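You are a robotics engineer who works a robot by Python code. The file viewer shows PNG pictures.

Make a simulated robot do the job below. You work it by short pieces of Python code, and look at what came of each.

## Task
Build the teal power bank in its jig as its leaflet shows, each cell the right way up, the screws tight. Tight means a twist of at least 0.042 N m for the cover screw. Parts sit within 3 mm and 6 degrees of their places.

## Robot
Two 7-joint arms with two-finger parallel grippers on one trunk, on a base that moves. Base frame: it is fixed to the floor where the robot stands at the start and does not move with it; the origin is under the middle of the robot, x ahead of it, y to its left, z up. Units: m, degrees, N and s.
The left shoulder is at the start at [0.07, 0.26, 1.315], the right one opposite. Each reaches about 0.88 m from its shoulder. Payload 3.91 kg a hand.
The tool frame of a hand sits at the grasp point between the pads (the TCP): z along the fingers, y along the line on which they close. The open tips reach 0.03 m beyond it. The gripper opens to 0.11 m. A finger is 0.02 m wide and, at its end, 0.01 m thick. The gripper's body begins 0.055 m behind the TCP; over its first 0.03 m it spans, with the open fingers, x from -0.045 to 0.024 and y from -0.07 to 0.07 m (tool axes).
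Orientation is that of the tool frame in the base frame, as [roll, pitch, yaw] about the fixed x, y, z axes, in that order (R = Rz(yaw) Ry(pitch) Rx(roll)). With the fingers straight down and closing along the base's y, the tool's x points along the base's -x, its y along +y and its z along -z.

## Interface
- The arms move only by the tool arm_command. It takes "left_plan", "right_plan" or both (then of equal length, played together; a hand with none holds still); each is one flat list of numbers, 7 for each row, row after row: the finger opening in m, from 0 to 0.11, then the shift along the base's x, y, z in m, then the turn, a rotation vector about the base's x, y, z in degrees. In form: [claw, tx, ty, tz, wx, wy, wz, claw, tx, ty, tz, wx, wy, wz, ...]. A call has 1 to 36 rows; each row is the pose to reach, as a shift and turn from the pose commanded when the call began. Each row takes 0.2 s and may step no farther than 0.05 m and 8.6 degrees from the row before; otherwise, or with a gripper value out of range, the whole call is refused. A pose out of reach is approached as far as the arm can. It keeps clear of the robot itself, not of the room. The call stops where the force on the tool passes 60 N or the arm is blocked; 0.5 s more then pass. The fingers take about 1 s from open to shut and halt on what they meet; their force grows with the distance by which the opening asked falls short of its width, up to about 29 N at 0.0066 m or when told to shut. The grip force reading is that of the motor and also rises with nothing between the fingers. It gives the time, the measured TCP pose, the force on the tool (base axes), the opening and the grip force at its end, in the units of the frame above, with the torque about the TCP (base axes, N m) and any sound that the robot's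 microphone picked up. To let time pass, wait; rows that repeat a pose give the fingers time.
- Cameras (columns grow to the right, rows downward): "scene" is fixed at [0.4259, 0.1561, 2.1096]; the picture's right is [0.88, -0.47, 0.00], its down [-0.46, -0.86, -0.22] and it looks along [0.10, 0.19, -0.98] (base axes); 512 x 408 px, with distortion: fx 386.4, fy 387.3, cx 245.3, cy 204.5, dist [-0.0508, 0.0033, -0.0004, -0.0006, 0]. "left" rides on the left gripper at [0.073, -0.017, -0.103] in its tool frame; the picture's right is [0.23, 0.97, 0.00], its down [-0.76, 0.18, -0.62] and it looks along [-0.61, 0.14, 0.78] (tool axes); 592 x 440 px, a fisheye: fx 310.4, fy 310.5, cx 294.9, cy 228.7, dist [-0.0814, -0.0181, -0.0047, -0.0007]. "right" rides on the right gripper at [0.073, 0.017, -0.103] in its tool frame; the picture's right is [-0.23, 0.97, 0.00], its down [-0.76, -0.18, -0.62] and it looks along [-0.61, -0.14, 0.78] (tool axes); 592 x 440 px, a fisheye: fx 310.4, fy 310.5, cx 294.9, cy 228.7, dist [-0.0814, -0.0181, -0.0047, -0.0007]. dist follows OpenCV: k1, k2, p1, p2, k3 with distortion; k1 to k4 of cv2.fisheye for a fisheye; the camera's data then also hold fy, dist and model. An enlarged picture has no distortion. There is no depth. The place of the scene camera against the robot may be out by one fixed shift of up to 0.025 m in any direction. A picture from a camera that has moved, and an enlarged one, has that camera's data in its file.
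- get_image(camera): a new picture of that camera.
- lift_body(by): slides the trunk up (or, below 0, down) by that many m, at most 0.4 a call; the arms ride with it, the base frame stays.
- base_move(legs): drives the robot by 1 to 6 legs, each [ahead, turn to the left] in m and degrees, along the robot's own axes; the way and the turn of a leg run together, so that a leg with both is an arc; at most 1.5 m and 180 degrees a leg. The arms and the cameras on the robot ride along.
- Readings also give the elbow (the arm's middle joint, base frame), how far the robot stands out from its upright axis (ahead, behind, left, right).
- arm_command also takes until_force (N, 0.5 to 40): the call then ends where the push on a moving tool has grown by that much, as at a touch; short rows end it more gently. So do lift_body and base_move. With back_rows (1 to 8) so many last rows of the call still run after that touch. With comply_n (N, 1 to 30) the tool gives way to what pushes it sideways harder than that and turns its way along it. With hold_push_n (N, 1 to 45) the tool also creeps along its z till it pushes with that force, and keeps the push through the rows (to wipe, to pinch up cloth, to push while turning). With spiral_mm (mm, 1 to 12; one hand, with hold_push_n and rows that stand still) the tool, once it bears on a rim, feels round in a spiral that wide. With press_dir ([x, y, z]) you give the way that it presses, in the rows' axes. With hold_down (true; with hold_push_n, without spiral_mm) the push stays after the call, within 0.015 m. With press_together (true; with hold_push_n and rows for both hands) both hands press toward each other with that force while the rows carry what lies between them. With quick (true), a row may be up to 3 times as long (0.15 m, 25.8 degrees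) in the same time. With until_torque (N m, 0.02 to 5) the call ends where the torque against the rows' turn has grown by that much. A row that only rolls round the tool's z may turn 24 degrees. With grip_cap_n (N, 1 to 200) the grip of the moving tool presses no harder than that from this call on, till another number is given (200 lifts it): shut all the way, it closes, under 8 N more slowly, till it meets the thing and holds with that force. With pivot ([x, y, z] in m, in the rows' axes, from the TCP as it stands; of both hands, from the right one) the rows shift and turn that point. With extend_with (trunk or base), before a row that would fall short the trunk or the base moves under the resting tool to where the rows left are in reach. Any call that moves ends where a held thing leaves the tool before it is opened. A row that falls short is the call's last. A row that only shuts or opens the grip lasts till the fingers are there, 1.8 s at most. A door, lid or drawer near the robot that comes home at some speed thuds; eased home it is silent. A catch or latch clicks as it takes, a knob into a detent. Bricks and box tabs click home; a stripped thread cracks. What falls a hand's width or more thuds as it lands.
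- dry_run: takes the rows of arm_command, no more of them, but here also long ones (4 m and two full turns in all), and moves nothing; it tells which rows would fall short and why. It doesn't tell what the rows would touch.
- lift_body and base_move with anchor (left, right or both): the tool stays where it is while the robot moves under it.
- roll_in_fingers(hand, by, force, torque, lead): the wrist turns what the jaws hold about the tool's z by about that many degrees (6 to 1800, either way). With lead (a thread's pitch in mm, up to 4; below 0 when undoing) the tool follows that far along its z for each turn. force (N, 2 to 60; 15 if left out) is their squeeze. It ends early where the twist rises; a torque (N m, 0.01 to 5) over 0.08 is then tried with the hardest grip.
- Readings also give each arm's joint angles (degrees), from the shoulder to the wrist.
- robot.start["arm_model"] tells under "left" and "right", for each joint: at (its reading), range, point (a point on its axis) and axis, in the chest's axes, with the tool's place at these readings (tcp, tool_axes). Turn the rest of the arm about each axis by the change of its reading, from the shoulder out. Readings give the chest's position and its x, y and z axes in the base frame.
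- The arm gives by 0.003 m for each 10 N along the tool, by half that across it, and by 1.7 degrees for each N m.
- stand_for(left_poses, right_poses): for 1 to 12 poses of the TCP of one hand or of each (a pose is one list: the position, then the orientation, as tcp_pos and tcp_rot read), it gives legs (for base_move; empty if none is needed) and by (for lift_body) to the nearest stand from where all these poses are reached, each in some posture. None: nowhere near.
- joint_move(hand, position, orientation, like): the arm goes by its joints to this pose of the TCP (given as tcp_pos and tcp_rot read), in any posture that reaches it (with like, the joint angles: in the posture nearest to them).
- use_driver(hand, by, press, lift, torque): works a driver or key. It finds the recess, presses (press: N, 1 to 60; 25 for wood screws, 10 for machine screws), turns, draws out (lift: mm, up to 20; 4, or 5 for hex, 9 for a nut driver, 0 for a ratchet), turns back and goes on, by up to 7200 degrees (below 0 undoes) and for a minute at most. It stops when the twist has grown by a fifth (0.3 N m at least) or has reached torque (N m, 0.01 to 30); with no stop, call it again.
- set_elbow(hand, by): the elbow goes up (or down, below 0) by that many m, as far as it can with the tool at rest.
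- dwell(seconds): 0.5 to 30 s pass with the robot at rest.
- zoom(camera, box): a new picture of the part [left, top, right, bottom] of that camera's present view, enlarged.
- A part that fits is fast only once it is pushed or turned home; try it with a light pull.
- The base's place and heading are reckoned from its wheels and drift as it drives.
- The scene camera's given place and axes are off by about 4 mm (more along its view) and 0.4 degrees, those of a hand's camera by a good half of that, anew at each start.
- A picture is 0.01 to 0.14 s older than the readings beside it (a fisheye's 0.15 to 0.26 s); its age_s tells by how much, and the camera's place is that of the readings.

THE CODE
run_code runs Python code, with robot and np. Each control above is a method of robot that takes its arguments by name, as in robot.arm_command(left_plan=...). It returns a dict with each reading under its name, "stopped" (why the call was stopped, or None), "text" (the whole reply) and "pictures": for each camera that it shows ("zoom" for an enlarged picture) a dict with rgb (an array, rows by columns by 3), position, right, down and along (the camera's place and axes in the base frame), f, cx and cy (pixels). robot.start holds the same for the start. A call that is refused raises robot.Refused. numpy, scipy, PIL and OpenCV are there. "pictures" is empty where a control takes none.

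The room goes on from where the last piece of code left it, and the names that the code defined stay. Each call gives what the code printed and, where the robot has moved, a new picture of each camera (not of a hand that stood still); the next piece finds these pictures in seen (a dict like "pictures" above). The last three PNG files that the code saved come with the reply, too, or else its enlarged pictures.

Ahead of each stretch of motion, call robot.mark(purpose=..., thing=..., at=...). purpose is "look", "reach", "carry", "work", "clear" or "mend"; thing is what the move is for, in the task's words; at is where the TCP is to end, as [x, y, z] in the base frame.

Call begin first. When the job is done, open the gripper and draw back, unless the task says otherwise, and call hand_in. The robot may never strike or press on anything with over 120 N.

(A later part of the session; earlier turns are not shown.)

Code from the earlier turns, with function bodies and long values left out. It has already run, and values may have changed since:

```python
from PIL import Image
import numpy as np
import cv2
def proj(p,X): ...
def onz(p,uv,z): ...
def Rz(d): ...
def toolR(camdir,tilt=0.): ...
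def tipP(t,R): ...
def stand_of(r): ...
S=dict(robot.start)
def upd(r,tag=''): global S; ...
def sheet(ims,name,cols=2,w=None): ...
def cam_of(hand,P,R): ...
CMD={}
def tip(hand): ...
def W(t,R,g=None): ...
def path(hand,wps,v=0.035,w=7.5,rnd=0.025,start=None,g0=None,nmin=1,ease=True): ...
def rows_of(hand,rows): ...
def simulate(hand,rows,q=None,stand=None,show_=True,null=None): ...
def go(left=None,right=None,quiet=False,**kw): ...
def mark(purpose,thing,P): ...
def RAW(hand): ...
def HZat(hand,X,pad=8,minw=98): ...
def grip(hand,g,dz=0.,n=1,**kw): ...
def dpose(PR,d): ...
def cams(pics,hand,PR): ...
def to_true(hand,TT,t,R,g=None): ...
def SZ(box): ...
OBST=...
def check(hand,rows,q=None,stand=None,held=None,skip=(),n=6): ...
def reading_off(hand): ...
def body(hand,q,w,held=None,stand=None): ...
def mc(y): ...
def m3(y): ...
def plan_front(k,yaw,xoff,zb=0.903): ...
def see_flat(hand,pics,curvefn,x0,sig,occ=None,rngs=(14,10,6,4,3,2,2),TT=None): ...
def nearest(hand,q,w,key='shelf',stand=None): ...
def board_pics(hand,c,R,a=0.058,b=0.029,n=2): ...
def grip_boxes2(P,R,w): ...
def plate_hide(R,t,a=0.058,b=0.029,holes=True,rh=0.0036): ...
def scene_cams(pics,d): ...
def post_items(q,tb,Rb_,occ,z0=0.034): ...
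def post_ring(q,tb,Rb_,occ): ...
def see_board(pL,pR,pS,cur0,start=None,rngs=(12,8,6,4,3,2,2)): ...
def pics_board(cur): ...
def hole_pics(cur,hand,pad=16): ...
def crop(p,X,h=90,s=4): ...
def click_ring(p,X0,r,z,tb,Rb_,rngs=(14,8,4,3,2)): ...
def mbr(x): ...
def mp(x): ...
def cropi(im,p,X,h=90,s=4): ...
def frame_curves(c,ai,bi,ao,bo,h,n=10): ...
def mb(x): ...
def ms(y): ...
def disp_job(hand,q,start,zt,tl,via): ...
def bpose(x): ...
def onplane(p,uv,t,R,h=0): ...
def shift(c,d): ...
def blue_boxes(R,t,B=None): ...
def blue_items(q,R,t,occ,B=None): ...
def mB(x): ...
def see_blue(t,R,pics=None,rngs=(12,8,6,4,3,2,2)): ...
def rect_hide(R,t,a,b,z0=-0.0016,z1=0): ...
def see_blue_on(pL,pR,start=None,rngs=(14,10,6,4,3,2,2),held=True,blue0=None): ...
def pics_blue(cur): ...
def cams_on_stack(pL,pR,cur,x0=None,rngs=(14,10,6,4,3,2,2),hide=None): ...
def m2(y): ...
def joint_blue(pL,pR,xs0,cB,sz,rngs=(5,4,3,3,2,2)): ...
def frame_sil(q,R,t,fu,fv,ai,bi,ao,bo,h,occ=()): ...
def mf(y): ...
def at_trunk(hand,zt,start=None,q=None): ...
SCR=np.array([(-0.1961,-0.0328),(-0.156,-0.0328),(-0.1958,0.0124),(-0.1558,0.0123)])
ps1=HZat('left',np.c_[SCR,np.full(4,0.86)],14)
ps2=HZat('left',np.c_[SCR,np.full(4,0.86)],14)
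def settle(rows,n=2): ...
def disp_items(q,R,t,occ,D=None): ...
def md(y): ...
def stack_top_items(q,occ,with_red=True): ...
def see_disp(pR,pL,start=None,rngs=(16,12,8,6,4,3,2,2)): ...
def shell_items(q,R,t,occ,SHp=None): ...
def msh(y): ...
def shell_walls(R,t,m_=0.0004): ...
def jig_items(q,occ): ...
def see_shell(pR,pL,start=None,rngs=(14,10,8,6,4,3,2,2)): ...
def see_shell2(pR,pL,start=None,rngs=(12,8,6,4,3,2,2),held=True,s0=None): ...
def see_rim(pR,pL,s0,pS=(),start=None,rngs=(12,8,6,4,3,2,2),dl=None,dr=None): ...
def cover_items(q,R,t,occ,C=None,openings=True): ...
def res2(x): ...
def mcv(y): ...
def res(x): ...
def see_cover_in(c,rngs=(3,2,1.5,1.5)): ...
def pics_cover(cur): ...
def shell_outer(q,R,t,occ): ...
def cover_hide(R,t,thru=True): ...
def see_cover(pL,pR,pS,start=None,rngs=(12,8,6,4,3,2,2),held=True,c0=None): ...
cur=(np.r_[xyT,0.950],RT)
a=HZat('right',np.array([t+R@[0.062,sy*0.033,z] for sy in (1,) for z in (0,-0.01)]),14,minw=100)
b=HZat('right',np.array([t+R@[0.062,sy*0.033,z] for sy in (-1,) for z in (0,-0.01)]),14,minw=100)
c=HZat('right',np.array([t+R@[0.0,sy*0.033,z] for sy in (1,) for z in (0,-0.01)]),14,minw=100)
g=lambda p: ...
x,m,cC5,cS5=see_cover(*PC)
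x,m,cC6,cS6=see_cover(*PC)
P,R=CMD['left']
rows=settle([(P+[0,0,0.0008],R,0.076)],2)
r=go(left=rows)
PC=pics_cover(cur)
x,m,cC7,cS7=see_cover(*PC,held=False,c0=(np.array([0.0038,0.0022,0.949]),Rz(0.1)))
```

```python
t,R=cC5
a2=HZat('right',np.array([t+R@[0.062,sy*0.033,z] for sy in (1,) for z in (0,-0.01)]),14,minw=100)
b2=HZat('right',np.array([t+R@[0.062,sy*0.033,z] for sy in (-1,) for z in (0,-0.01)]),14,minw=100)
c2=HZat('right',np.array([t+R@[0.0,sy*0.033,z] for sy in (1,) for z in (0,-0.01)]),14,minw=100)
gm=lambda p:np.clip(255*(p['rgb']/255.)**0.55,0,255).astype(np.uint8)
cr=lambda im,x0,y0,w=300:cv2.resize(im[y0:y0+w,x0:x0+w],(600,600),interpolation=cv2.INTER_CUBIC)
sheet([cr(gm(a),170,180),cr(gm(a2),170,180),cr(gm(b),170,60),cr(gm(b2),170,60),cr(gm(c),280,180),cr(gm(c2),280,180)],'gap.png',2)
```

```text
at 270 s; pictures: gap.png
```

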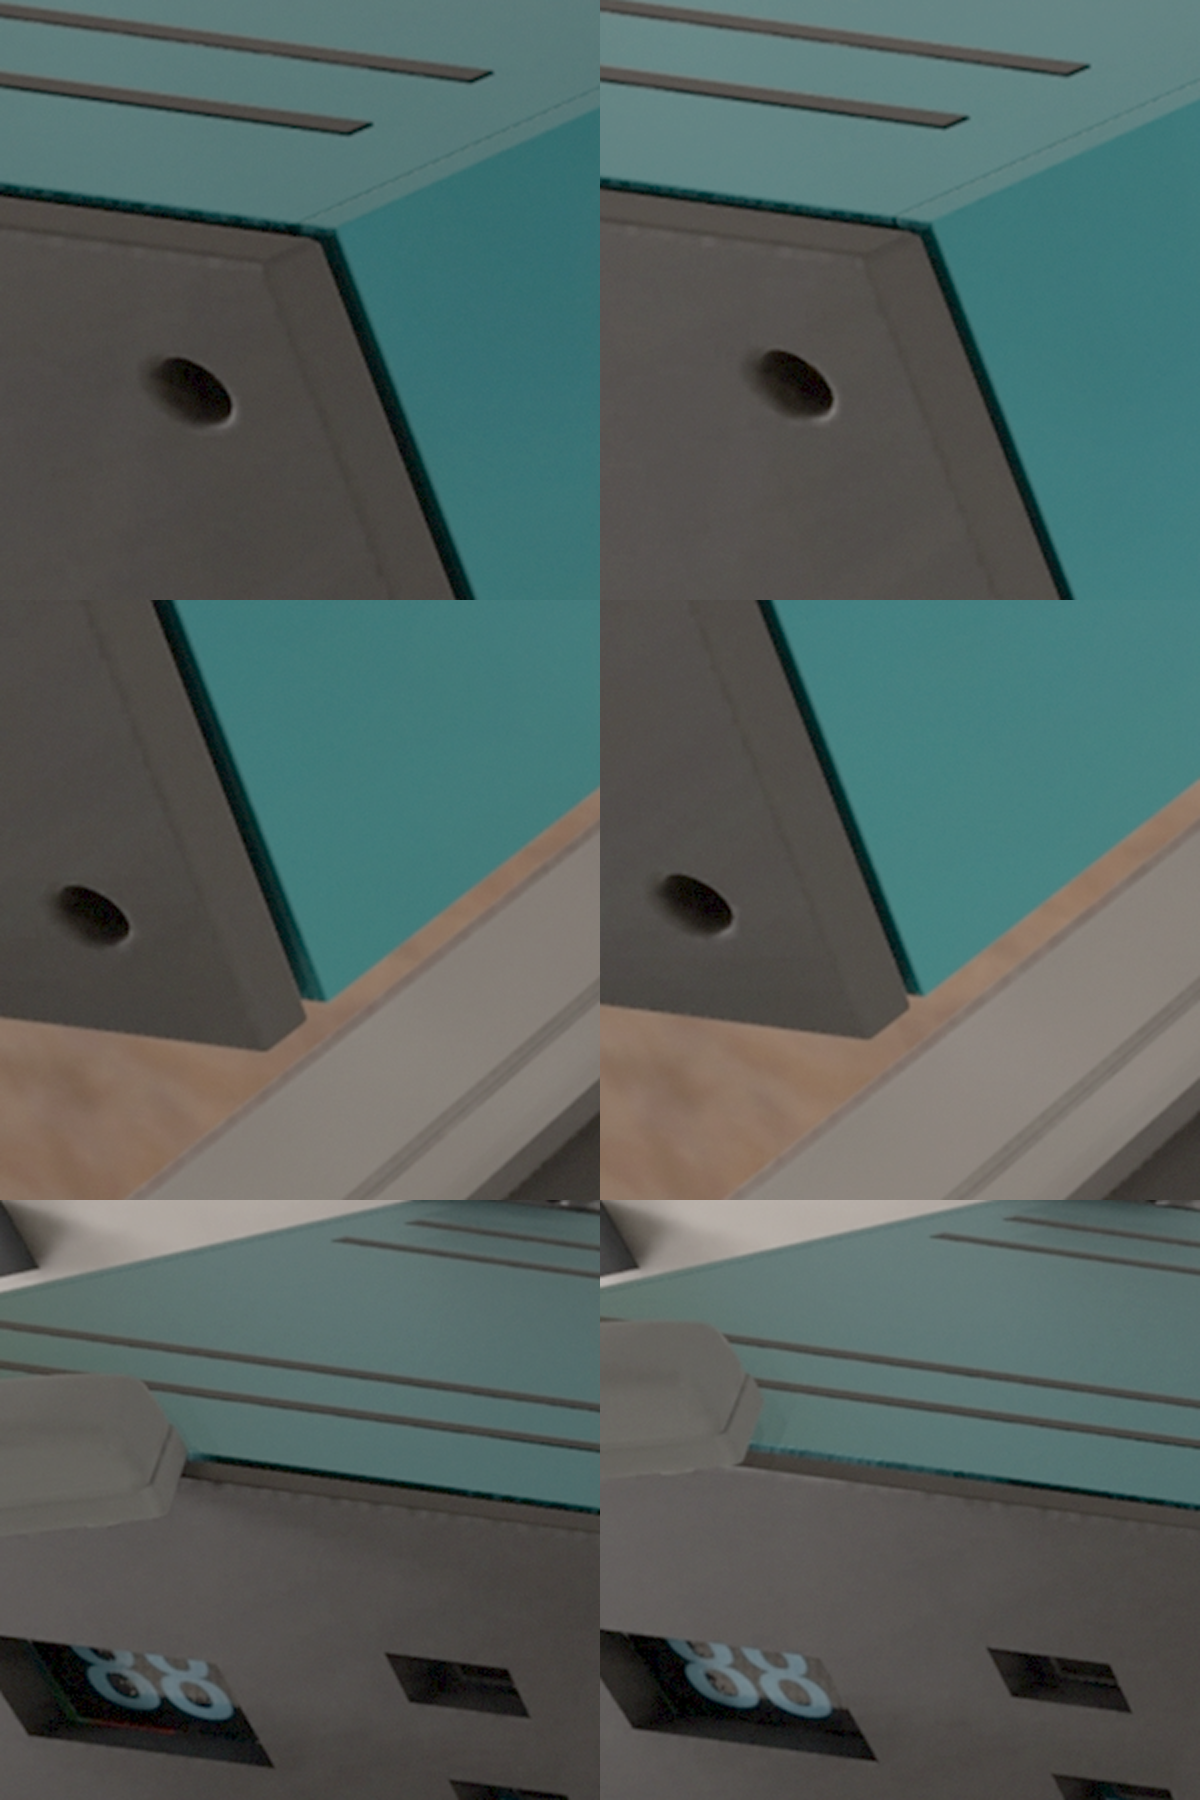

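```python
z1=SZ([130,88,235,140])
SC3=np.array([[u,v,0.8654] for u,v in SCR])
z2=HZat('right',SC3[2:],10,minw=90)
Image.fromarray(cv2.resize(z1['rgb'],None,fx=2.4,fy=2.4,interpolation=cv2.INTER_CUBIC)).save('leaf.png')
Image.fromarray(cv2.resize(gm(z2),None,fx=2,fy=2,interpolation=cv2.INTER_CUBIC)).save('scr.png')
print(type(ps1),type(ps2))
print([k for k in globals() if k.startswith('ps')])
```

```text
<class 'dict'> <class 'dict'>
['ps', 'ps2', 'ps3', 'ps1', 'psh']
at 270 s; pictures: leaf.png, scr.png
```

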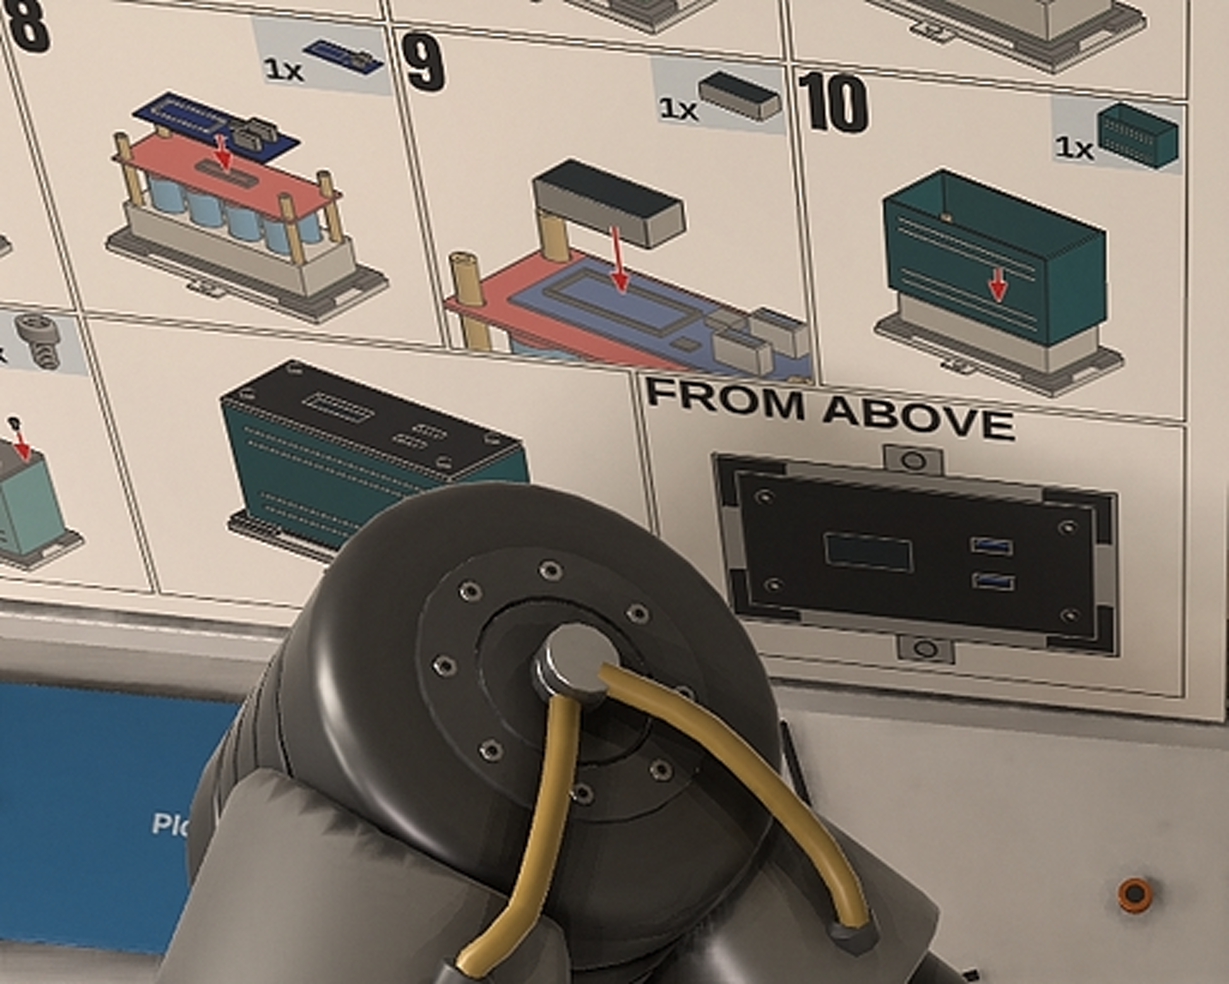

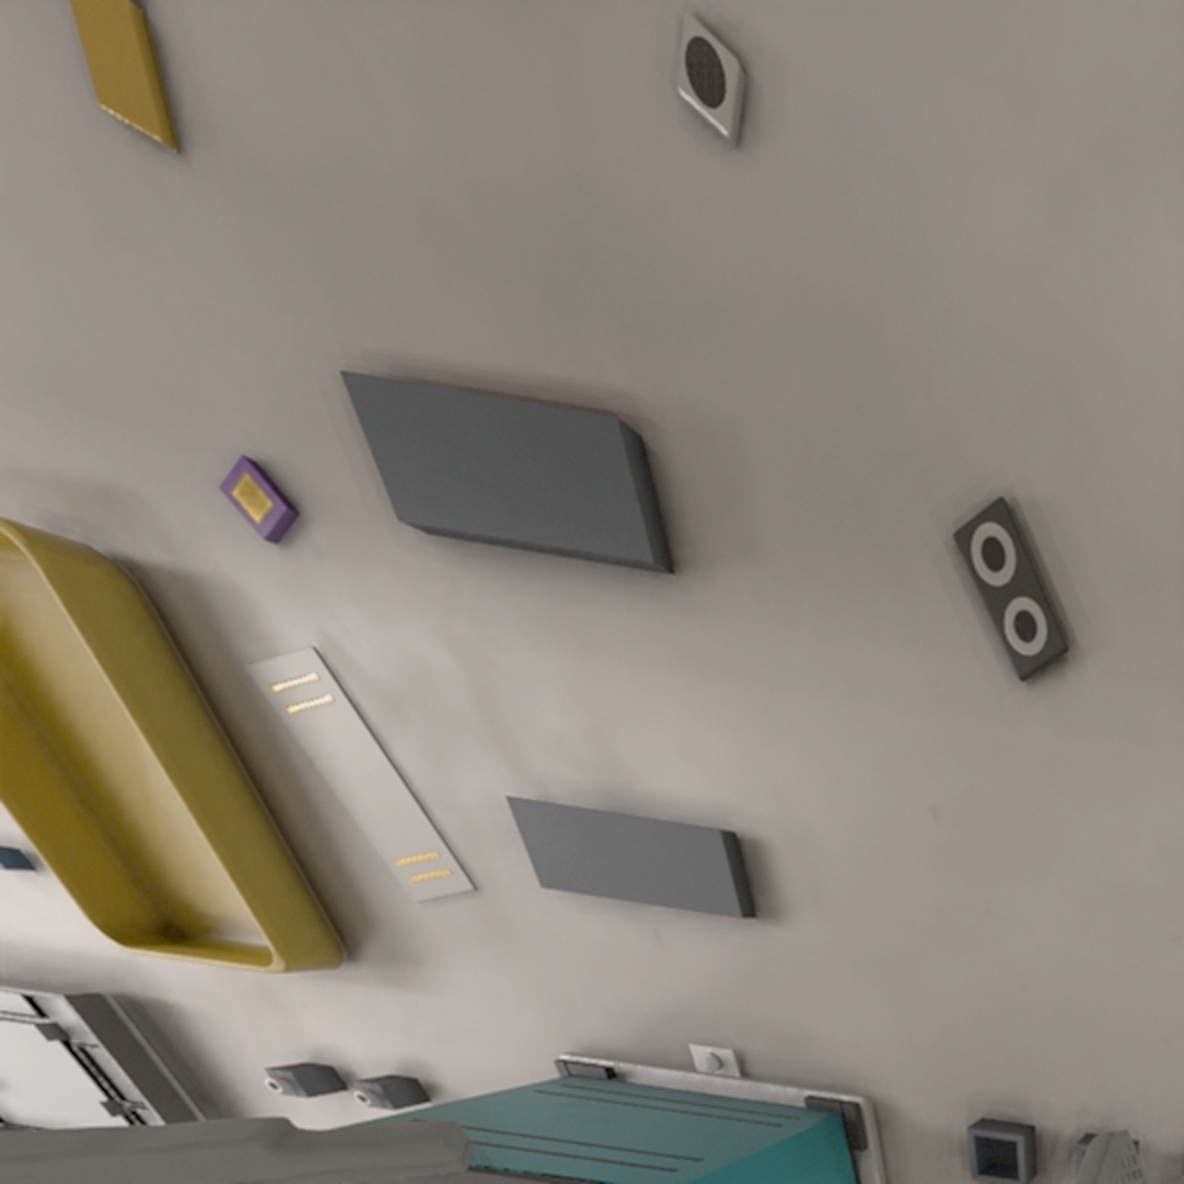

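```python
sheet([gm(ps1),gm(ps2)],'scr.png',2,w=800)
print(OBST)
```

```text
{'cells': ([0.127, -0.042, 0.847], [0.303, 0.04, 0.872]), 'tray': ([-0.226, 0.062, 0.847], [-0.146, 0.2, 0.872]), 'screws': ([-0.203, -0.04, 0.847], [-0.149, 0.02, 0.866]), 'phone': ([-0.43, -0.04, 0.847], [-0.26, 0.045, 0.868]), 'stack': ([-0.059, -0.032, 0.847], [0.067, 0.036, 0.947])}
at 270 s; pictures: scr.png
```

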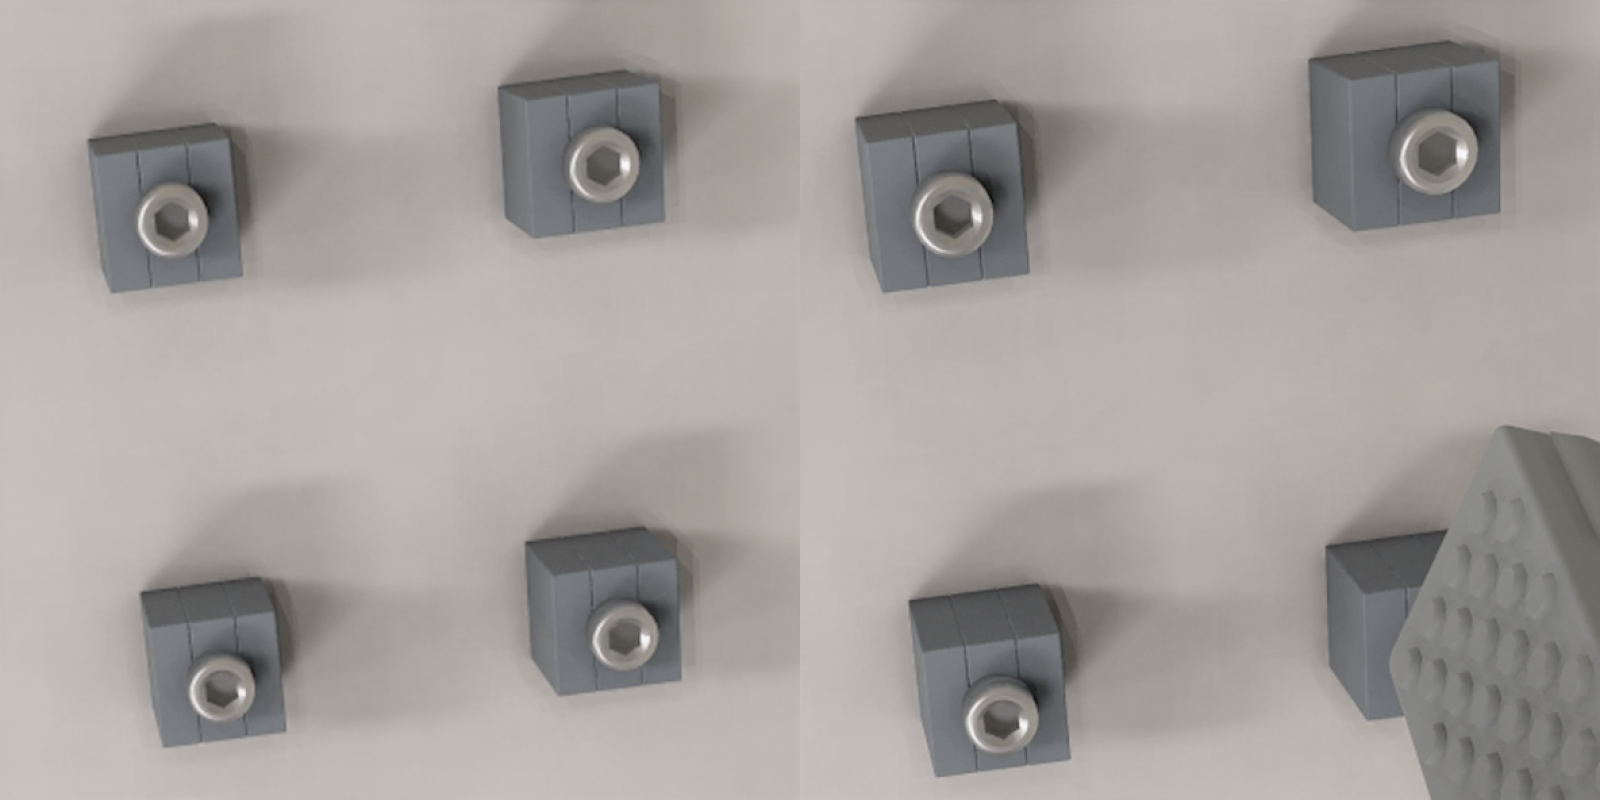

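```python
OBST['stack']=([-0.059,-0.032,0.847],[0.067,0.036,0.9497])
cr_=cam_of('right',*CMD['right'])[0]; print('right cam',cr_)
HOL=[np.array([0.0040+sx*0.053,0.0020+sy*0.022]) for sx,sy in ((-1,1),(1,-1),(-1,-1),(1,1))]
for h in HOL:
    d=cr_[:2]-h; print(h,'az %.0f el %.0f dist %.3f'%(np.degrees(np.arctan2(d[1],d[0])),np.degrees(np.arctan2(cr_[2]-0.949,np.linalg.norm(d))),np.linalg.norm(np.r_[d,cr_[2]-0.949])))
for s in SCR:
    d=cr_[:2]-s; print(s,'az %.0f el %.0f'%(np.degrees(np.arctan2(d[1],d[0])),np.degrees(np.arctan2(cr_[2]-0.865,np.linalg.norm(d)))))
t0=tip('left'); R0=CMD['left'][1]
for cd in (20,35):
    Rv=toolR(cd,0); s=SCR[3]
    rows=path('left',[W(t0+[-0.012,0,0.022],R0,0.076),W([-0.09,0.006,0.985],toolR(cd*0.6,15),0.04),W([s[0],s[1],0.94],Rv,0.02),W([s[0],s[1],0.879],Rv,0.02)])
    ev=check('left',rows); q=ev[-1][0]
    for h in HOL:
        r2=path('left',[W([s[0],s[1],0.975],Rv,0.007),W([h[0],h[1],0.975],Rv,0.007),W([h[0],h[1],0.953],Rv,0.007)],start=rows[-1][:2],g0=0.007)
        e2=check('left',r2,q=q,skip=('stack','screws'))
        for sg in (1,-1):
            r3=[W([h[0],h[1],0.953],toolR(cd+sg*a,0),0.015) for a in range(0,121,10)]
            e3=simulate('left',r3,q=e2[-1][0],show_=False); B=body('right',np.array(S['right_joint angles']),0.05,None)
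            dm=min((np.linalg.norm(A[:,None,:3]-B[None,:,:3],axis=2)-A[:,None,3]-B[None,:,3]).min() for A in [body('left',e[0],0.017,None) for e in e3])
            print('   roll',sg,'q7',e3[-1][0].round(0),'margin %.0f'%min(e[2] for e in e3),'to right hand %.3f'%dm)
```

```text
right cam [0.2502 0.1402 1.1122]
[-0.049  0.024] az 21 el 27 dist 0.360
[ 0.057 -0.02 ] az 40 el 33 dist 0.299
[-0.049 -0.02 ] az 28 el 26 dist 0.377
[0.057 0.024] az 31 el 36 dist 0.278
[-0.1961 -0.0328] az 21 el 27
[-0.156  -0.0328] az 23 el 29
[-0.1958  0.0124] az 16 el 28
[-0.1558  0.0123] az 17 el 30
left 11 rows err 0.0000 margin 17 end [  87.   12. -126.  116.  -57.  -18.  -36.] [-0.3   0.15  1.3 ] stack 6@0 screws 11@10 tray 29@10 leaf 60@0 phone 88@10 shelf 93@0
left 8 rows err 0.0000 margin 19 end [  96.    1. -119.  104.  -61.   -1.  -34.] [-0.23  0.12  1.36] tray 38@0 leaf 85@0 phone 92@0 bench 129@0 shelf 138@6 back 166@1
Traceback (most recent call last):
  File "code208", line 19, in <module>
    dm=min((np.linalg.norm(A[:,None,:3]-B[None,:,:3],axis=2)-A[:,None,3]-B[None,:,3]).min() for A in [body('left',e[0],0.017,None) for e in e3])
                                                                                                      ~~~~^^^^^^^^^^^^^^^^^^^^^^^^
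  File "code93", line 5, in body
    stand=stand or stand_of(S); A=ARM[hand]; c,Rc=chest(stand); p,r_,pts,axs=A.fk(q); pts=pts@Rc.T+c; axs=axs@Rc.T; P=Rc@p+c; R=Rc@r_
                   ~~~~~~~~^^^
  File "code27", line 4, in stand_of
    c=B(r['chest position']); ax=np.array(r['chest axes'])[0]
TypeError: 'numpy.ndarray' object is not callable
at 270 s; pictures: none, as the robot has not moved
```

```python
import linecache
L_=linecache.cache['code11'][2]; i_=[i for i,l in enumerate(L_) if l.startswith('def B(')][0]; j_=i_+1
while L_[j_].startswith(' '): j_+=1
src_=''.join(L_[i_:j_]); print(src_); exec(src_,globals())
print(stand_of(S))
def roll_check(h,cd,q,span=120):
    BR=body('right',np.array(S['right_joint angles']),0.05,None)
    for sg in (1,-1):
        r3=[W([h[0],h[1],0.953],toolR(cd+sg*a_,0),0.015) for a_ in range(0,span+1,10)]
        e3=simulate('left',r3,q=q,show_=False)
        dm=min((np.linalg.norm(A_[:,None,:3]-BR[None,:,:3],axis=2)-A_[:,None,3]-BR[None,:,3]).min() for A_ in [body('left',e[0],0.017,None) for e in e3])
        print('   roll',sg,'q',e3[-1][0].round(0),'margin %.0f'%min(e[2] for e in e3),'to right hand %.3f'%dm)
for cd in (28,):
    Rv=toolR(cd,0); s=SCR[3]
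    rows=path('left',[W(t0+[-0.012,0,0.022],R0,0.076),W([-0.09,0.006,0.985],toolR(cd*0.6,15),0.04),W([s[0],s[1],0.94],Rv,0.02),W([s[0],s[1],0.879],Rv,0.02)])
    ev=check('left',rows); q=ev[-1][0]
    for h in HOL:
        r2=path('left',[W([s[0],s[1],0.975],Rv,0.007),W([h[0],h[1],0.975],Rv,0.007),W([h[0],h[1],0.953],Rv,0.007)],start=rows[-1][:2],g0=0.007)
        e2=check('left',r2,q=q,skip=('stack','screws')); roll_check(h,cd,e2[-1][0])
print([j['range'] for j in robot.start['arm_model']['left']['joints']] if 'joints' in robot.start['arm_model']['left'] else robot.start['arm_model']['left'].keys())
```

```text
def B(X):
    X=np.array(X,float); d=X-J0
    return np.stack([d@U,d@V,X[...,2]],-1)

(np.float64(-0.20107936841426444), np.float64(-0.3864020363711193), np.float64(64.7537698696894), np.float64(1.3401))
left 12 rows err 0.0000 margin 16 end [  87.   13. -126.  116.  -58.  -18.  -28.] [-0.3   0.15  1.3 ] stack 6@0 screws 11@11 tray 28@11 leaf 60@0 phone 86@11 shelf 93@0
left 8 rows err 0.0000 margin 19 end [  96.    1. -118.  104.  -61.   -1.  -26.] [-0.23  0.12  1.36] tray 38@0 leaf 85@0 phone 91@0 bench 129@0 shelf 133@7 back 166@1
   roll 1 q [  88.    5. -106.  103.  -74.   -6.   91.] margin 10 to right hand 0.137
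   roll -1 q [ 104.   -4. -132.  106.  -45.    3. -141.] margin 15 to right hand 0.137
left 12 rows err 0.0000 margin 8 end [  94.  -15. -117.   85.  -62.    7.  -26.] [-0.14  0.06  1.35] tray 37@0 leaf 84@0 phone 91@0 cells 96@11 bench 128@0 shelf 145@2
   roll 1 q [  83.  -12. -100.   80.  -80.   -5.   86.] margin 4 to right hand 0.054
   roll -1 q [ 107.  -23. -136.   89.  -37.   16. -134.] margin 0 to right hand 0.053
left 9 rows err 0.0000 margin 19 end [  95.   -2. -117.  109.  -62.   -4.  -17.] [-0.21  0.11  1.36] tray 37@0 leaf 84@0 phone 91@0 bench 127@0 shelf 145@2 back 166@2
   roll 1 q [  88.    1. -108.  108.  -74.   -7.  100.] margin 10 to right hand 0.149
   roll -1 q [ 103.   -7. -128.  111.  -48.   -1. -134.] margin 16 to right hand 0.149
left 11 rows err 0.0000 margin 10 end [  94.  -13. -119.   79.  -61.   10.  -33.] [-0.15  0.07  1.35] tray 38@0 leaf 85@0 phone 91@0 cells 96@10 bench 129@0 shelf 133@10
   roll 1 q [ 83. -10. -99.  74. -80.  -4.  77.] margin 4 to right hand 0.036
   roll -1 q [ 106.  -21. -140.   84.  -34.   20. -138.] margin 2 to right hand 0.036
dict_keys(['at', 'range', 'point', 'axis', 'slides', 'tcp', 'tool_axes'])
at 270 s; pictures: none, as the robot has not moved
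```

```python
CD=28; Rv=toolR(CD,0); s=SCR[3]
for h in HOL:
    wp=[W(t0+[-0.012,0,0.022],R0,0.076),W([-0.09,0.006,0.985],toolR(CD*0.6,15),0.04),W([s[0],s[1],0.94],Rv,0.02),W([s[0],s[1],0.863],Rv,0.02),W([s[0],s[1],0.975],Rv,0.007),W([h[0],h[1],0.975],Rv,0.007),W([h[0],h[1],0.952],Rv,0.007),W([h[0],h[1],0.952],toolR(CD-90,0),0.007),W([h[0],h[1],0.952],toolR(CD,0),0.007),W([h[0],h[1],0.952],toolR(CD+90,0),0.007)]
    print(robot.dry_run(left_plan=rows_of('left',wp))['text'][:400])
for zt in (1.34,1.38,1.42):
    q=at_trunk('left',zt); stn=tuple(stand_of(S)[:3])+(zt,)
    ev=check('left',rows,q=q,stand=stn)
    h=HOL[1]; r2=path('left',[W([s[0],s[1],0.975],Rv,0.007),W([h[0],h[1],0.975],Rv,0.007),W([h[0],h[1],0.953],Rv,0.007)],start=rows[-1][:2],g0=0.007)
    e2=check('left',r2,q=ev[-1][0],stand=stn,skip=('stack','screws'))
```

```text
every row is in reach
every row is in reach
every row is in reach
every row is in reach
left 12 rows err 0.0000 margin 16 end [  87.   13. -126.  116.  -58.  -18.  -28.] [-0.3   0.15  1.3 ] stack 6@0 screws 11@11 tray 28@11 leaf 59@0 phone 86@11 shelf 93@0
left 12 rows err 0.0000 margin 8 end [  94.  -15. -117.   85.  -62.    7.  -26.] [-0.14  0.06  1.35] tray 37@0 leaf 84@0 phone 91@0 cells 96@11 bench 128@0 shelf 145@2
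left 12 rows err 0.0000 margin 20 end [  80.   13. -125.  110.  -57.  -21.  -33.] [-0.31  0.14  1.3 ] stack 6@0 screws 11@11 tray 28@11 leaf 71@0 phone 86@11 shelf 105@0
left 12 rows err 0.0000 margin 8 end [  88.  -15. -117.   80.  -64.    2.  -30.] [-0.14  0.06  1.35] tray 37@0 leaf 88@0 phone 91@0 cells 96@11 bench 128@0 shelf 145@2
left 12 rows err 0.0000 margin 22 end [  74.   14. -123.  103.  -57.  -24.  -40.] [-0.32  0.14  1.3 ] stack 6@0 screws 11@11 tray 28@11 leaf 84@1 phone 86@11 bench 117@11
left 12 rows err 0.0000 margin 8 end [  81.  -15. -116.   74.  -65.   -2.  -36.] [-0.14  0.05  1.35] tray 37@0 phone 91@0 leaf 95@0 cells 96@11 bench 128@0 shelf 145@2
at 270 s; pictures: scene
```

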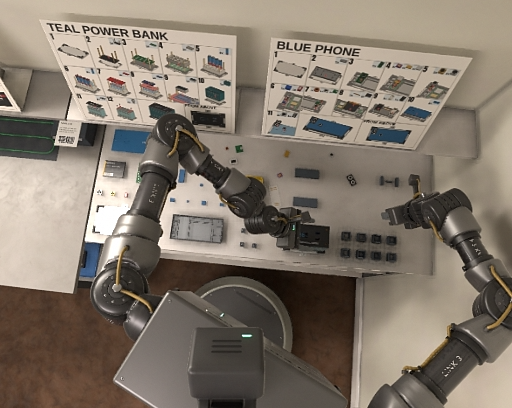

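```python
s=SCR[3]
rows=path('left',[W(t0+[-0.012,0,0.022],R0,0.076),W([-0.09,0.006,0.985],toolR(CD*0.6,15),0.04),W([s[0],s[1],0.94],Rv,0.02),W([s[0],s[1],0.880],Rv,0.018)])
rows=rows+[W([s[0],s[1],0.877],Rv,0.018)]
rows=settle(rows,2)
mark('reach','cover screw 1',tipP(np.array([s[0],s[1],0.864]),Rv))
r=go(left=rows,grip_cap_n=200)
pz=HZat('left',np.array([[s[0]+du,s[1]+dv,z] for du in (-.012,.012) for dv in (-.012,.012) for z in (0.85,0.877)]),6)
pr=HZat('right',np.array([[s[0]+du,s[1]+dv,z] for du in (-.012,.012) for dv in (-.012,.012) for z in (0.85,0.885)]),6)
sheet([gm(pz),gm(pr)],'scr.png',2,w=800)
```

```text
left tip [-155.1   12.   878. ] off [ 0.7 -0.2  1. ] [-0.2 -0.  -0.3] w 19.1 grip 0.0 F [-0.3 -0.7 -0.2] M [ 0.   -0.02  0.02]
   q [86, 12, -126, 115, -57, -18, -29] elbow [-0.3   0.15  1.3 ] clear 0.083 leaf trunk 1.344
   t 273.2 stopped: None ['left_mean force: [-0.29, -0.35, -0.15]', 'right_mean force: [0.0, 0.63, 0.13]', "left joints allow a turn about the tool's z of: [150.0, -200.0]"]
at 273 s; pictures: scene, left, scr.png
```

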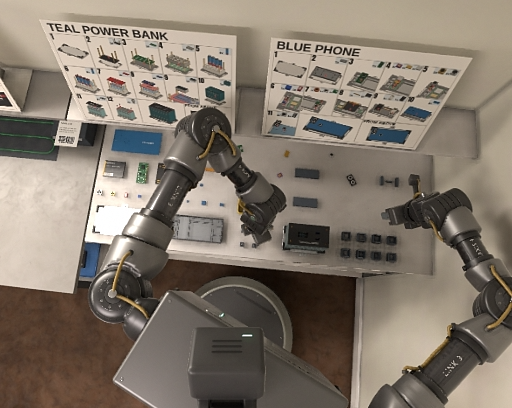

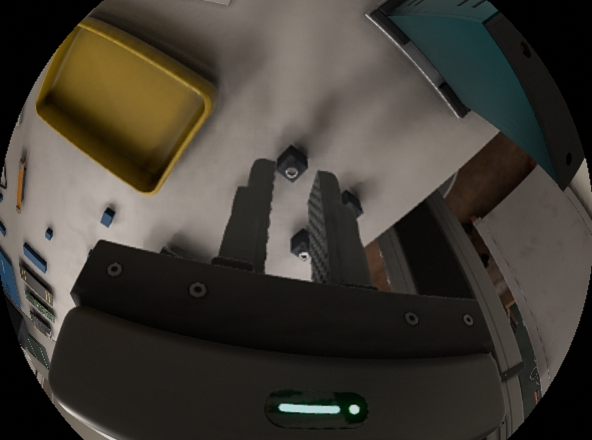

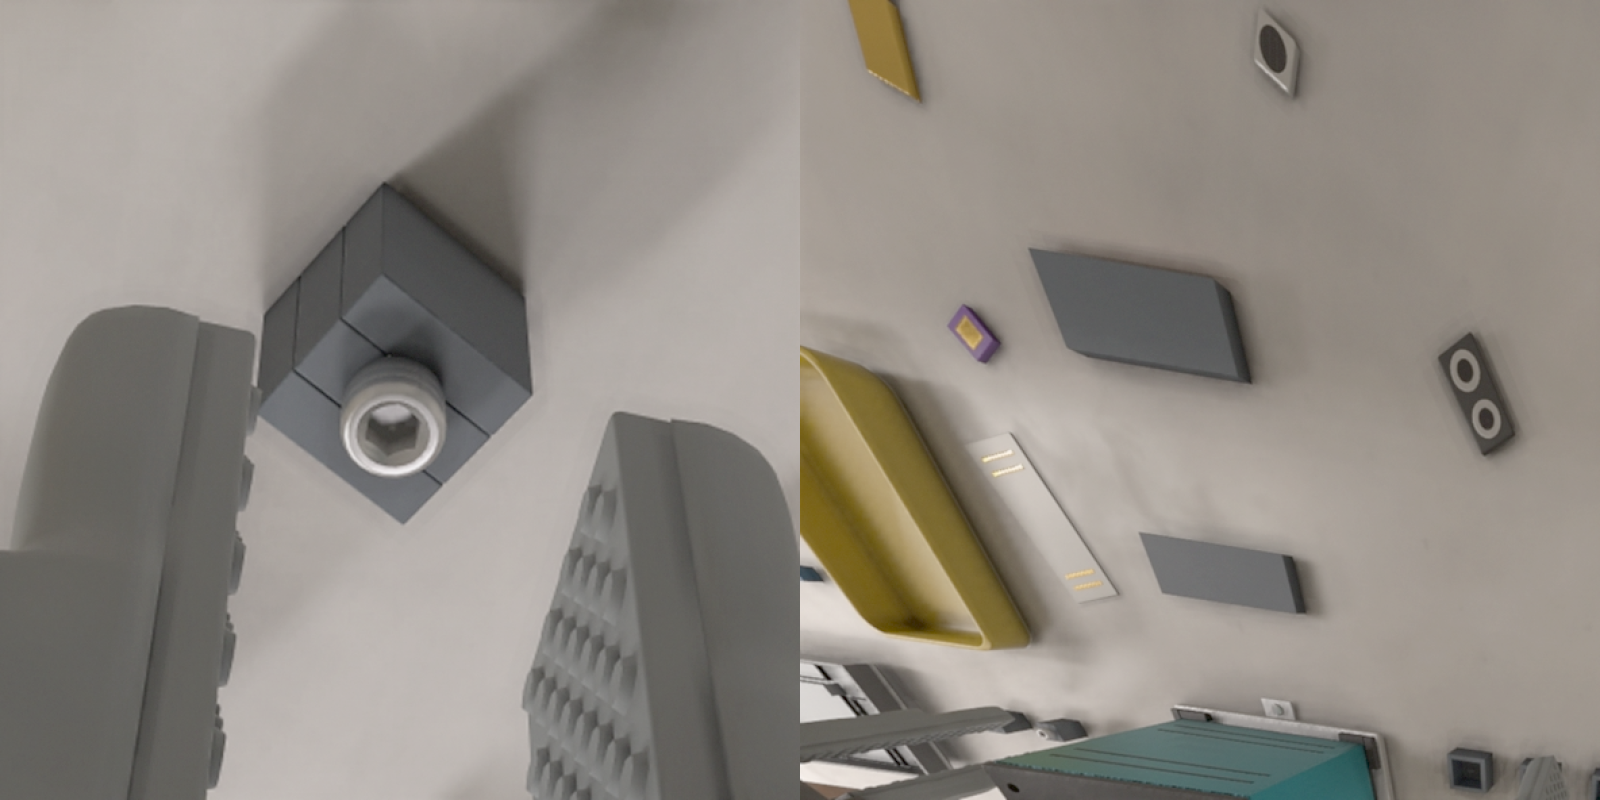

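```python
pR_=RAW('right'); print(proj(pR_,SC3), pR_.keys())
Image.fromarray(cv2.resize(gm(pR_),None,fx=2,fy=2)).save('r.png')
```

```text
[[ 17.1604 212.5436]
 [ 25.8847 214.9338]
 [ 13.5008 187.4492]
 [ 21.6337 188.2838]] dict_keys(['position', 'right', 'down', 'along', 'f', 'cx', 'cy', 'fy', 'dist', 'model', 'age_s', 'rgb'])
at 273 s; pictures: r.png
```

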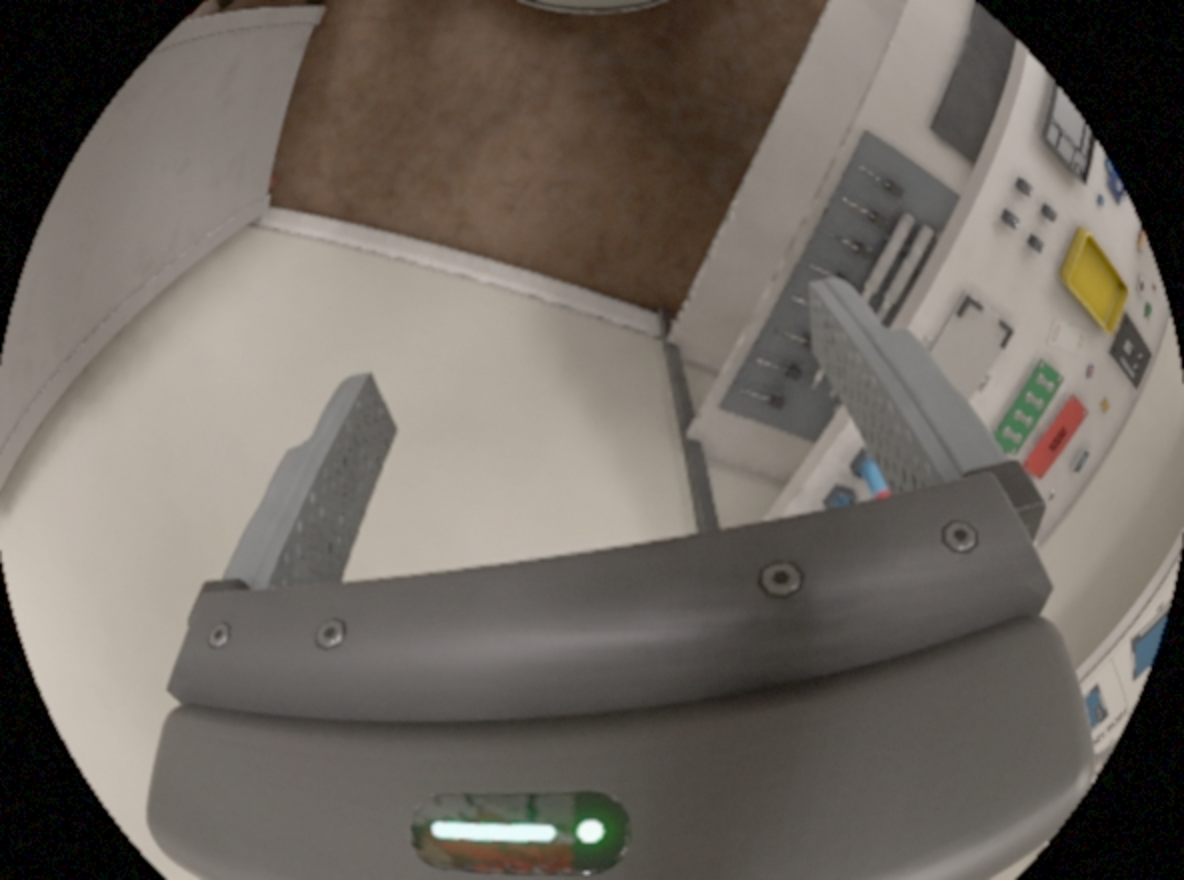

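```python
k_=592/800
TLe=dpose(CMD['left'],reading_off('left')*[0.7,0.7,1,0.8,0.8,0.8]); qz=cams([pz],'left',TLe)[0]
top=np.array([(385,274),(531,395),(404,524),(258,409)])*k_; bot=np.array([(385,183),(524,298),(264,316)])*k_
Bt=np.array([onz(qz,p,0.848) for p in bot]); print(Bt)
for zt in (0.858,0.859,0.860,0.861,0.862):
    T_=np.array([onz(qz,p,zt) for p in top]); print(zt,((T_[[0,1,3]]-Bt)[:,:2]*1000).round(2).tolist(),T_.mean(0),np.linalg.norm(T_-np.roll(T_,1,0),axis=1)*1000)
for zh in (0.863,0.864,0.865,0.866):
    print(zh,onz(qz,np.array([393,430])*k_,zh), np.linalg.norm(onz(qz,np.array([340,425])*k_,zh)-onz(qz,np.array([446,425])*k_,zh)))
print(TLe[0]+0.03*TLe[1][:,2])
```

```text
[[[-0.1494  0.0184  0.848 ]]

 [[-0.1494  0.006   0.848 ]]

 [[-0.162   0.0184  0.848 ]]]
0.858 [[[-1.29, -1.2, 10.0]], [[-1.45, -1.47, 10.0]], [[-1.33, -1.14, 10.0]]] [[-0.1571  0.0109  0.858 ]] [[12.5768  0.1214  0.    ]
 [ 0.1662 12.6334  0.    ]
 [12.6538  0.0394  0.    ]
 [ 0.2432 12.7942  0.    ]]
0.859 [[[-0.94, -0.91, 11.0]], [[-1.09, -1.1, 11.0]], [[-0.9, -0.84, 11.0]]] [[-0.1567  0.0112  0.859 ]] [[12.4943  0.1206  0.    ]
 [ 0.1651 12.5505  0.    ]
 [12.5708  0.0391  0.    ]
 [ 0.2416 12.7102  0.    ]]
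0.86 [[[-0.58, -0.61, 12.0]], [[-0.74, -0.72, 12.0]], [[-0.46, -0.55, 12.0]]] [[-0.1563  0.0116  0.86  ]] [[12.4118  0.1198  0.    ]
 [ 0.164  12.4676  0.    ]
 [12.4878  0.0389  0.    ]
 [ 0.24   12.6263  0.    ]]
0.861 [[[-0.23, -0.32, 13.0]], [[-0.38, -0.34, 13.0]], [[-0.02, -0.26, 13.0]]] [[-0.1559  0.0119  0.861 ]] [[12.3293  0.119   0.    ]
 [ 0.1629 12.3847  0.    ]
 [12.4048  0.0386  0.    ]
 [ 0.2384 12.5424  0.    ]]
0.862 [[[0.13, -0.02, 14.0]], [[-0.03, 0.04, 14.0]], [[0.42, 0.04, 14.0]]] [[-0.1555  0.0122  0.862 ]] [[12.2468  0.1182  0.    ]
 [ 0.1618 12.3019  0.    ]
 [12.3218  0.0384  0.    ]
 [ 0.2368 12.4585  0.    ]]
0.863 [[-0.1567  0.0114  0.863 ]] 0.006711968787026316
0.864 [[-0.1563  0.0117  0.864 ]] 0.006666447940732699
0.865 [[-0.1558  0.0121  0.865 ]] 0.006620927094439075
0.866 [[-0.1554  0.0124  0.866 ]] 0.006575406248145459
[-0.1553  0.0121  0.876 ]
at 273 s; pictures: none, as the robot has not moved
```

```python
ZST=0.8618
def true_left(): return dpose(CMD['left'],reading_off('left')*[0.7,0.7,1,0.8,0.8,0.8])
def pick_screw(c,TT,name):
    rows=[to_true('left',TT,np.array([c[0],c[1],z]),Rv,g_) for z,g_ in ((0.872,0.015),(0.867,0.014),(0.8638,0.014),(ZST+0.0007,0.014))]
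    mark('reach',name,rows[-1][0])
    r=go(left=rows,until_force=3)
    if r['stopped']: return r
    return grip('left',0.0)
r=pick_screw([-0.1556,0.0122],TLe,'cover screw 1')
pz=HZat('left',np.array([[s[0]+du,s[1]+dv,z] for du in (-.012,.012) for dv in (-.012,.012) for z in (0.85,0.87)]),6)
Image.fromarray(cv2.resize(gm(pz),None,fx=1.5,fy=1.5)).save('scr.png')
```

```text
left tip [-156.3   13.3  863.4] off [-0.2  0.8 -0.1] [ 0.1  0.  -0.2] w 14.0 grip 0.0 F [ 0.5 -0.6 -1.1] M [-0.02 -0.02 -0.03]
   q [85, 12, -127, 113, -56, -19, -29] elbow [-0.3   0.15  1.29] clear 0.081 leaf trunk 1.344
   t 274.3 stopped: None ["left joints allow a turn about the tool's z of: [140.0, -200.0]"]
left tip [-156.2   13.4  863.3] off [-0.1  1.  -0.2] [ 0.   0.  -0.2] w 5.5 grip 28.4 F [-0.7 -0.4 -0.9] M [-0.04 -0.04 -0.05]
   q [85, 12, -127, 113, -56, -19, -29] elbow [-0.3   0.15  1.29] clear 0.081 leaf trunk 1.344
   t 274.9 stopped: None ['left_mean force: [0.11, -0.15, 0.13]', 'right_mean force: [0.24, -0.19, -0.46]', "left joints allow a turn about the tool's z of: [140.0, -200.0]"]
at 275 s; pictures: scene, left, scr.png
```

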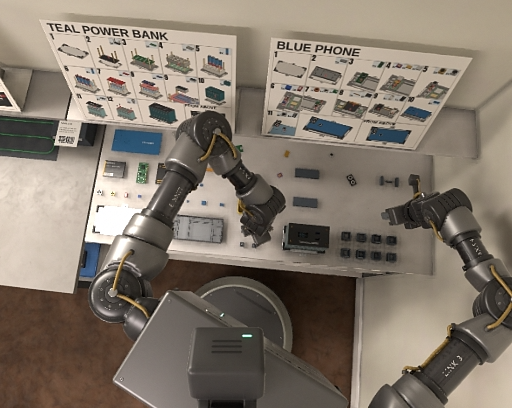

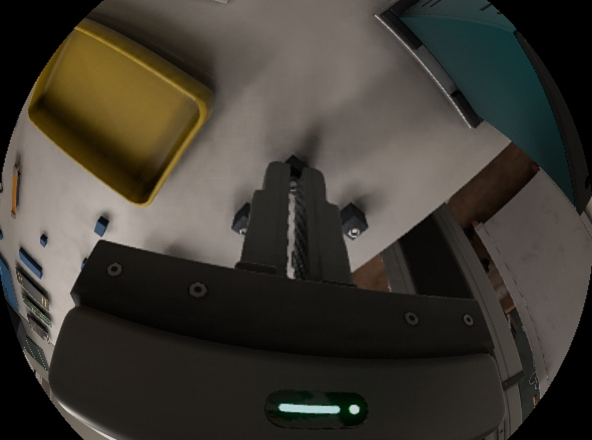

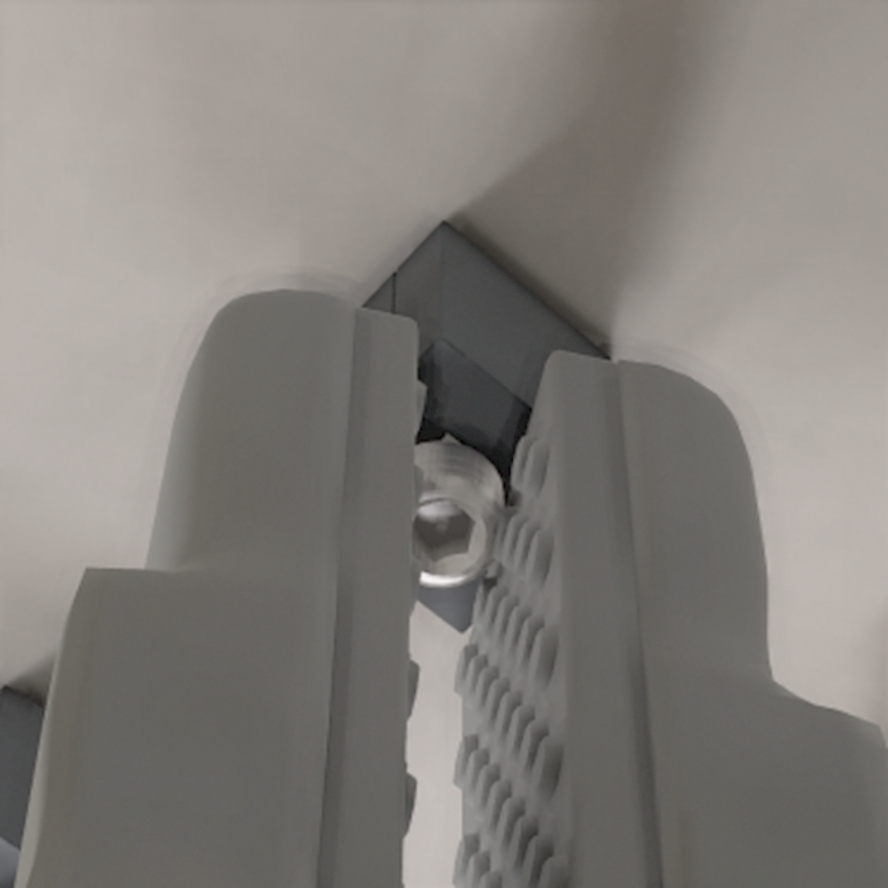

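```python
pgrip1=pz; TTg=true_left(); print('true tip',TTg[0]+0.03*TTg[1][:,2])
def carry_rows(h,zh):
    t_=tip('left'); R_=CMD['left'][1]
    r1=[W(t_+[0,0,dz],R_,0.0) for dz in (0.003,0.009,0.018)]
    r2=path('left',[W([t_[0]+0.01,t_[1],0.955],Rv,0.0),W([-0.085,(t_[1]+h[1])/2,0.985],Rv,0.0),W([h[0]-0.004,h[1],0.985],Rv,0.0),W([h[0],h[1],zh+0.002],Rv,0.0)],start=r1[-1][:2],g0=0.0,v=0.032,rnd=0.015)
    return settle(r1+r2+[W([h[0],h[1],zh],Rv,0.0)],2)
h=HOL[0]; rows=carry_rows(h,0.970)
print(np.array([r_[0]+0.03*r_[1][:,2] for r_ in rows]).round(3).tolist())
check('left',rows,skip=('screws',))
mark('carry','cover screw 1',tipP(np.array([h[0],h[1],0.957]),Rv))
r=go(left=rows)
def pics_hole(h):
    t_=tip('left'); X=np.array([[h[0]+du,h[1]+dv,z] for du in (-.008,.008) for dv in (-.008,.008) for z in (0.945,t_[2]+0.004)])
    return HZat('left',X,6),HZat('right',X,4,minw=80)
pl,pr=pics_hole(h)
sheet([gm(pl),gm(pr)],'scr.png',2,w=888)
```

```text
true tip [-0.1562  0.0131  0.8613]
[[-0.156, 0.012, 0.867], [-0.156, 0.012, 0.873], [-0.156, 0.012, 0.882], [-0.155, 0.012, 0.891], [-0.151, 0.012, 0.917], [-0.147, 0.012, 0.946], [-0.128, 0.014, 0.964], [-0.102, 0.017, 0.977], [-0.075, 0.02, 0.985], [-0.053, 0.024, 0.98], [-0.049, 0.024, 0.972], [-0.049, 0.024, 0.97], [-0.049, 0.024, 0.97], [-0.049, 0.024, 0.97]]
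left 14 rows err 0.0000 margin 20 end [  97.    2. -118.  105.  -62.    0.  -25.] [-0.23  0.12  1.38] stack 18@11 tray 33@0 leaf 81@0 phone 88@0 bench 104@0 shelf 133@10
left tip [-49.5  24.3 970.8] off [-0.5  0.3  0.8] [-0.1 -0.2 -0.3] w 5.5 grip 29.2 F [-0.1  0.3  0.4] M [0.01 0.03 0.03]
   q [98, 2, -117, 106, -62, 0, -25] elbow [-0.23  0.12  1.37] clear 0.130 leaf trunk 1.337
   t 277.9 stopped: None ['left_mean force: [0.14, -0.19, -0.23]', 'right_mean force: [-0.02, -0.22, 0.3]', "left joints allow a turn about the tool's z of: [150.0, -200.0]"]
at 278 s; pictures: scene, left, scr.png
```

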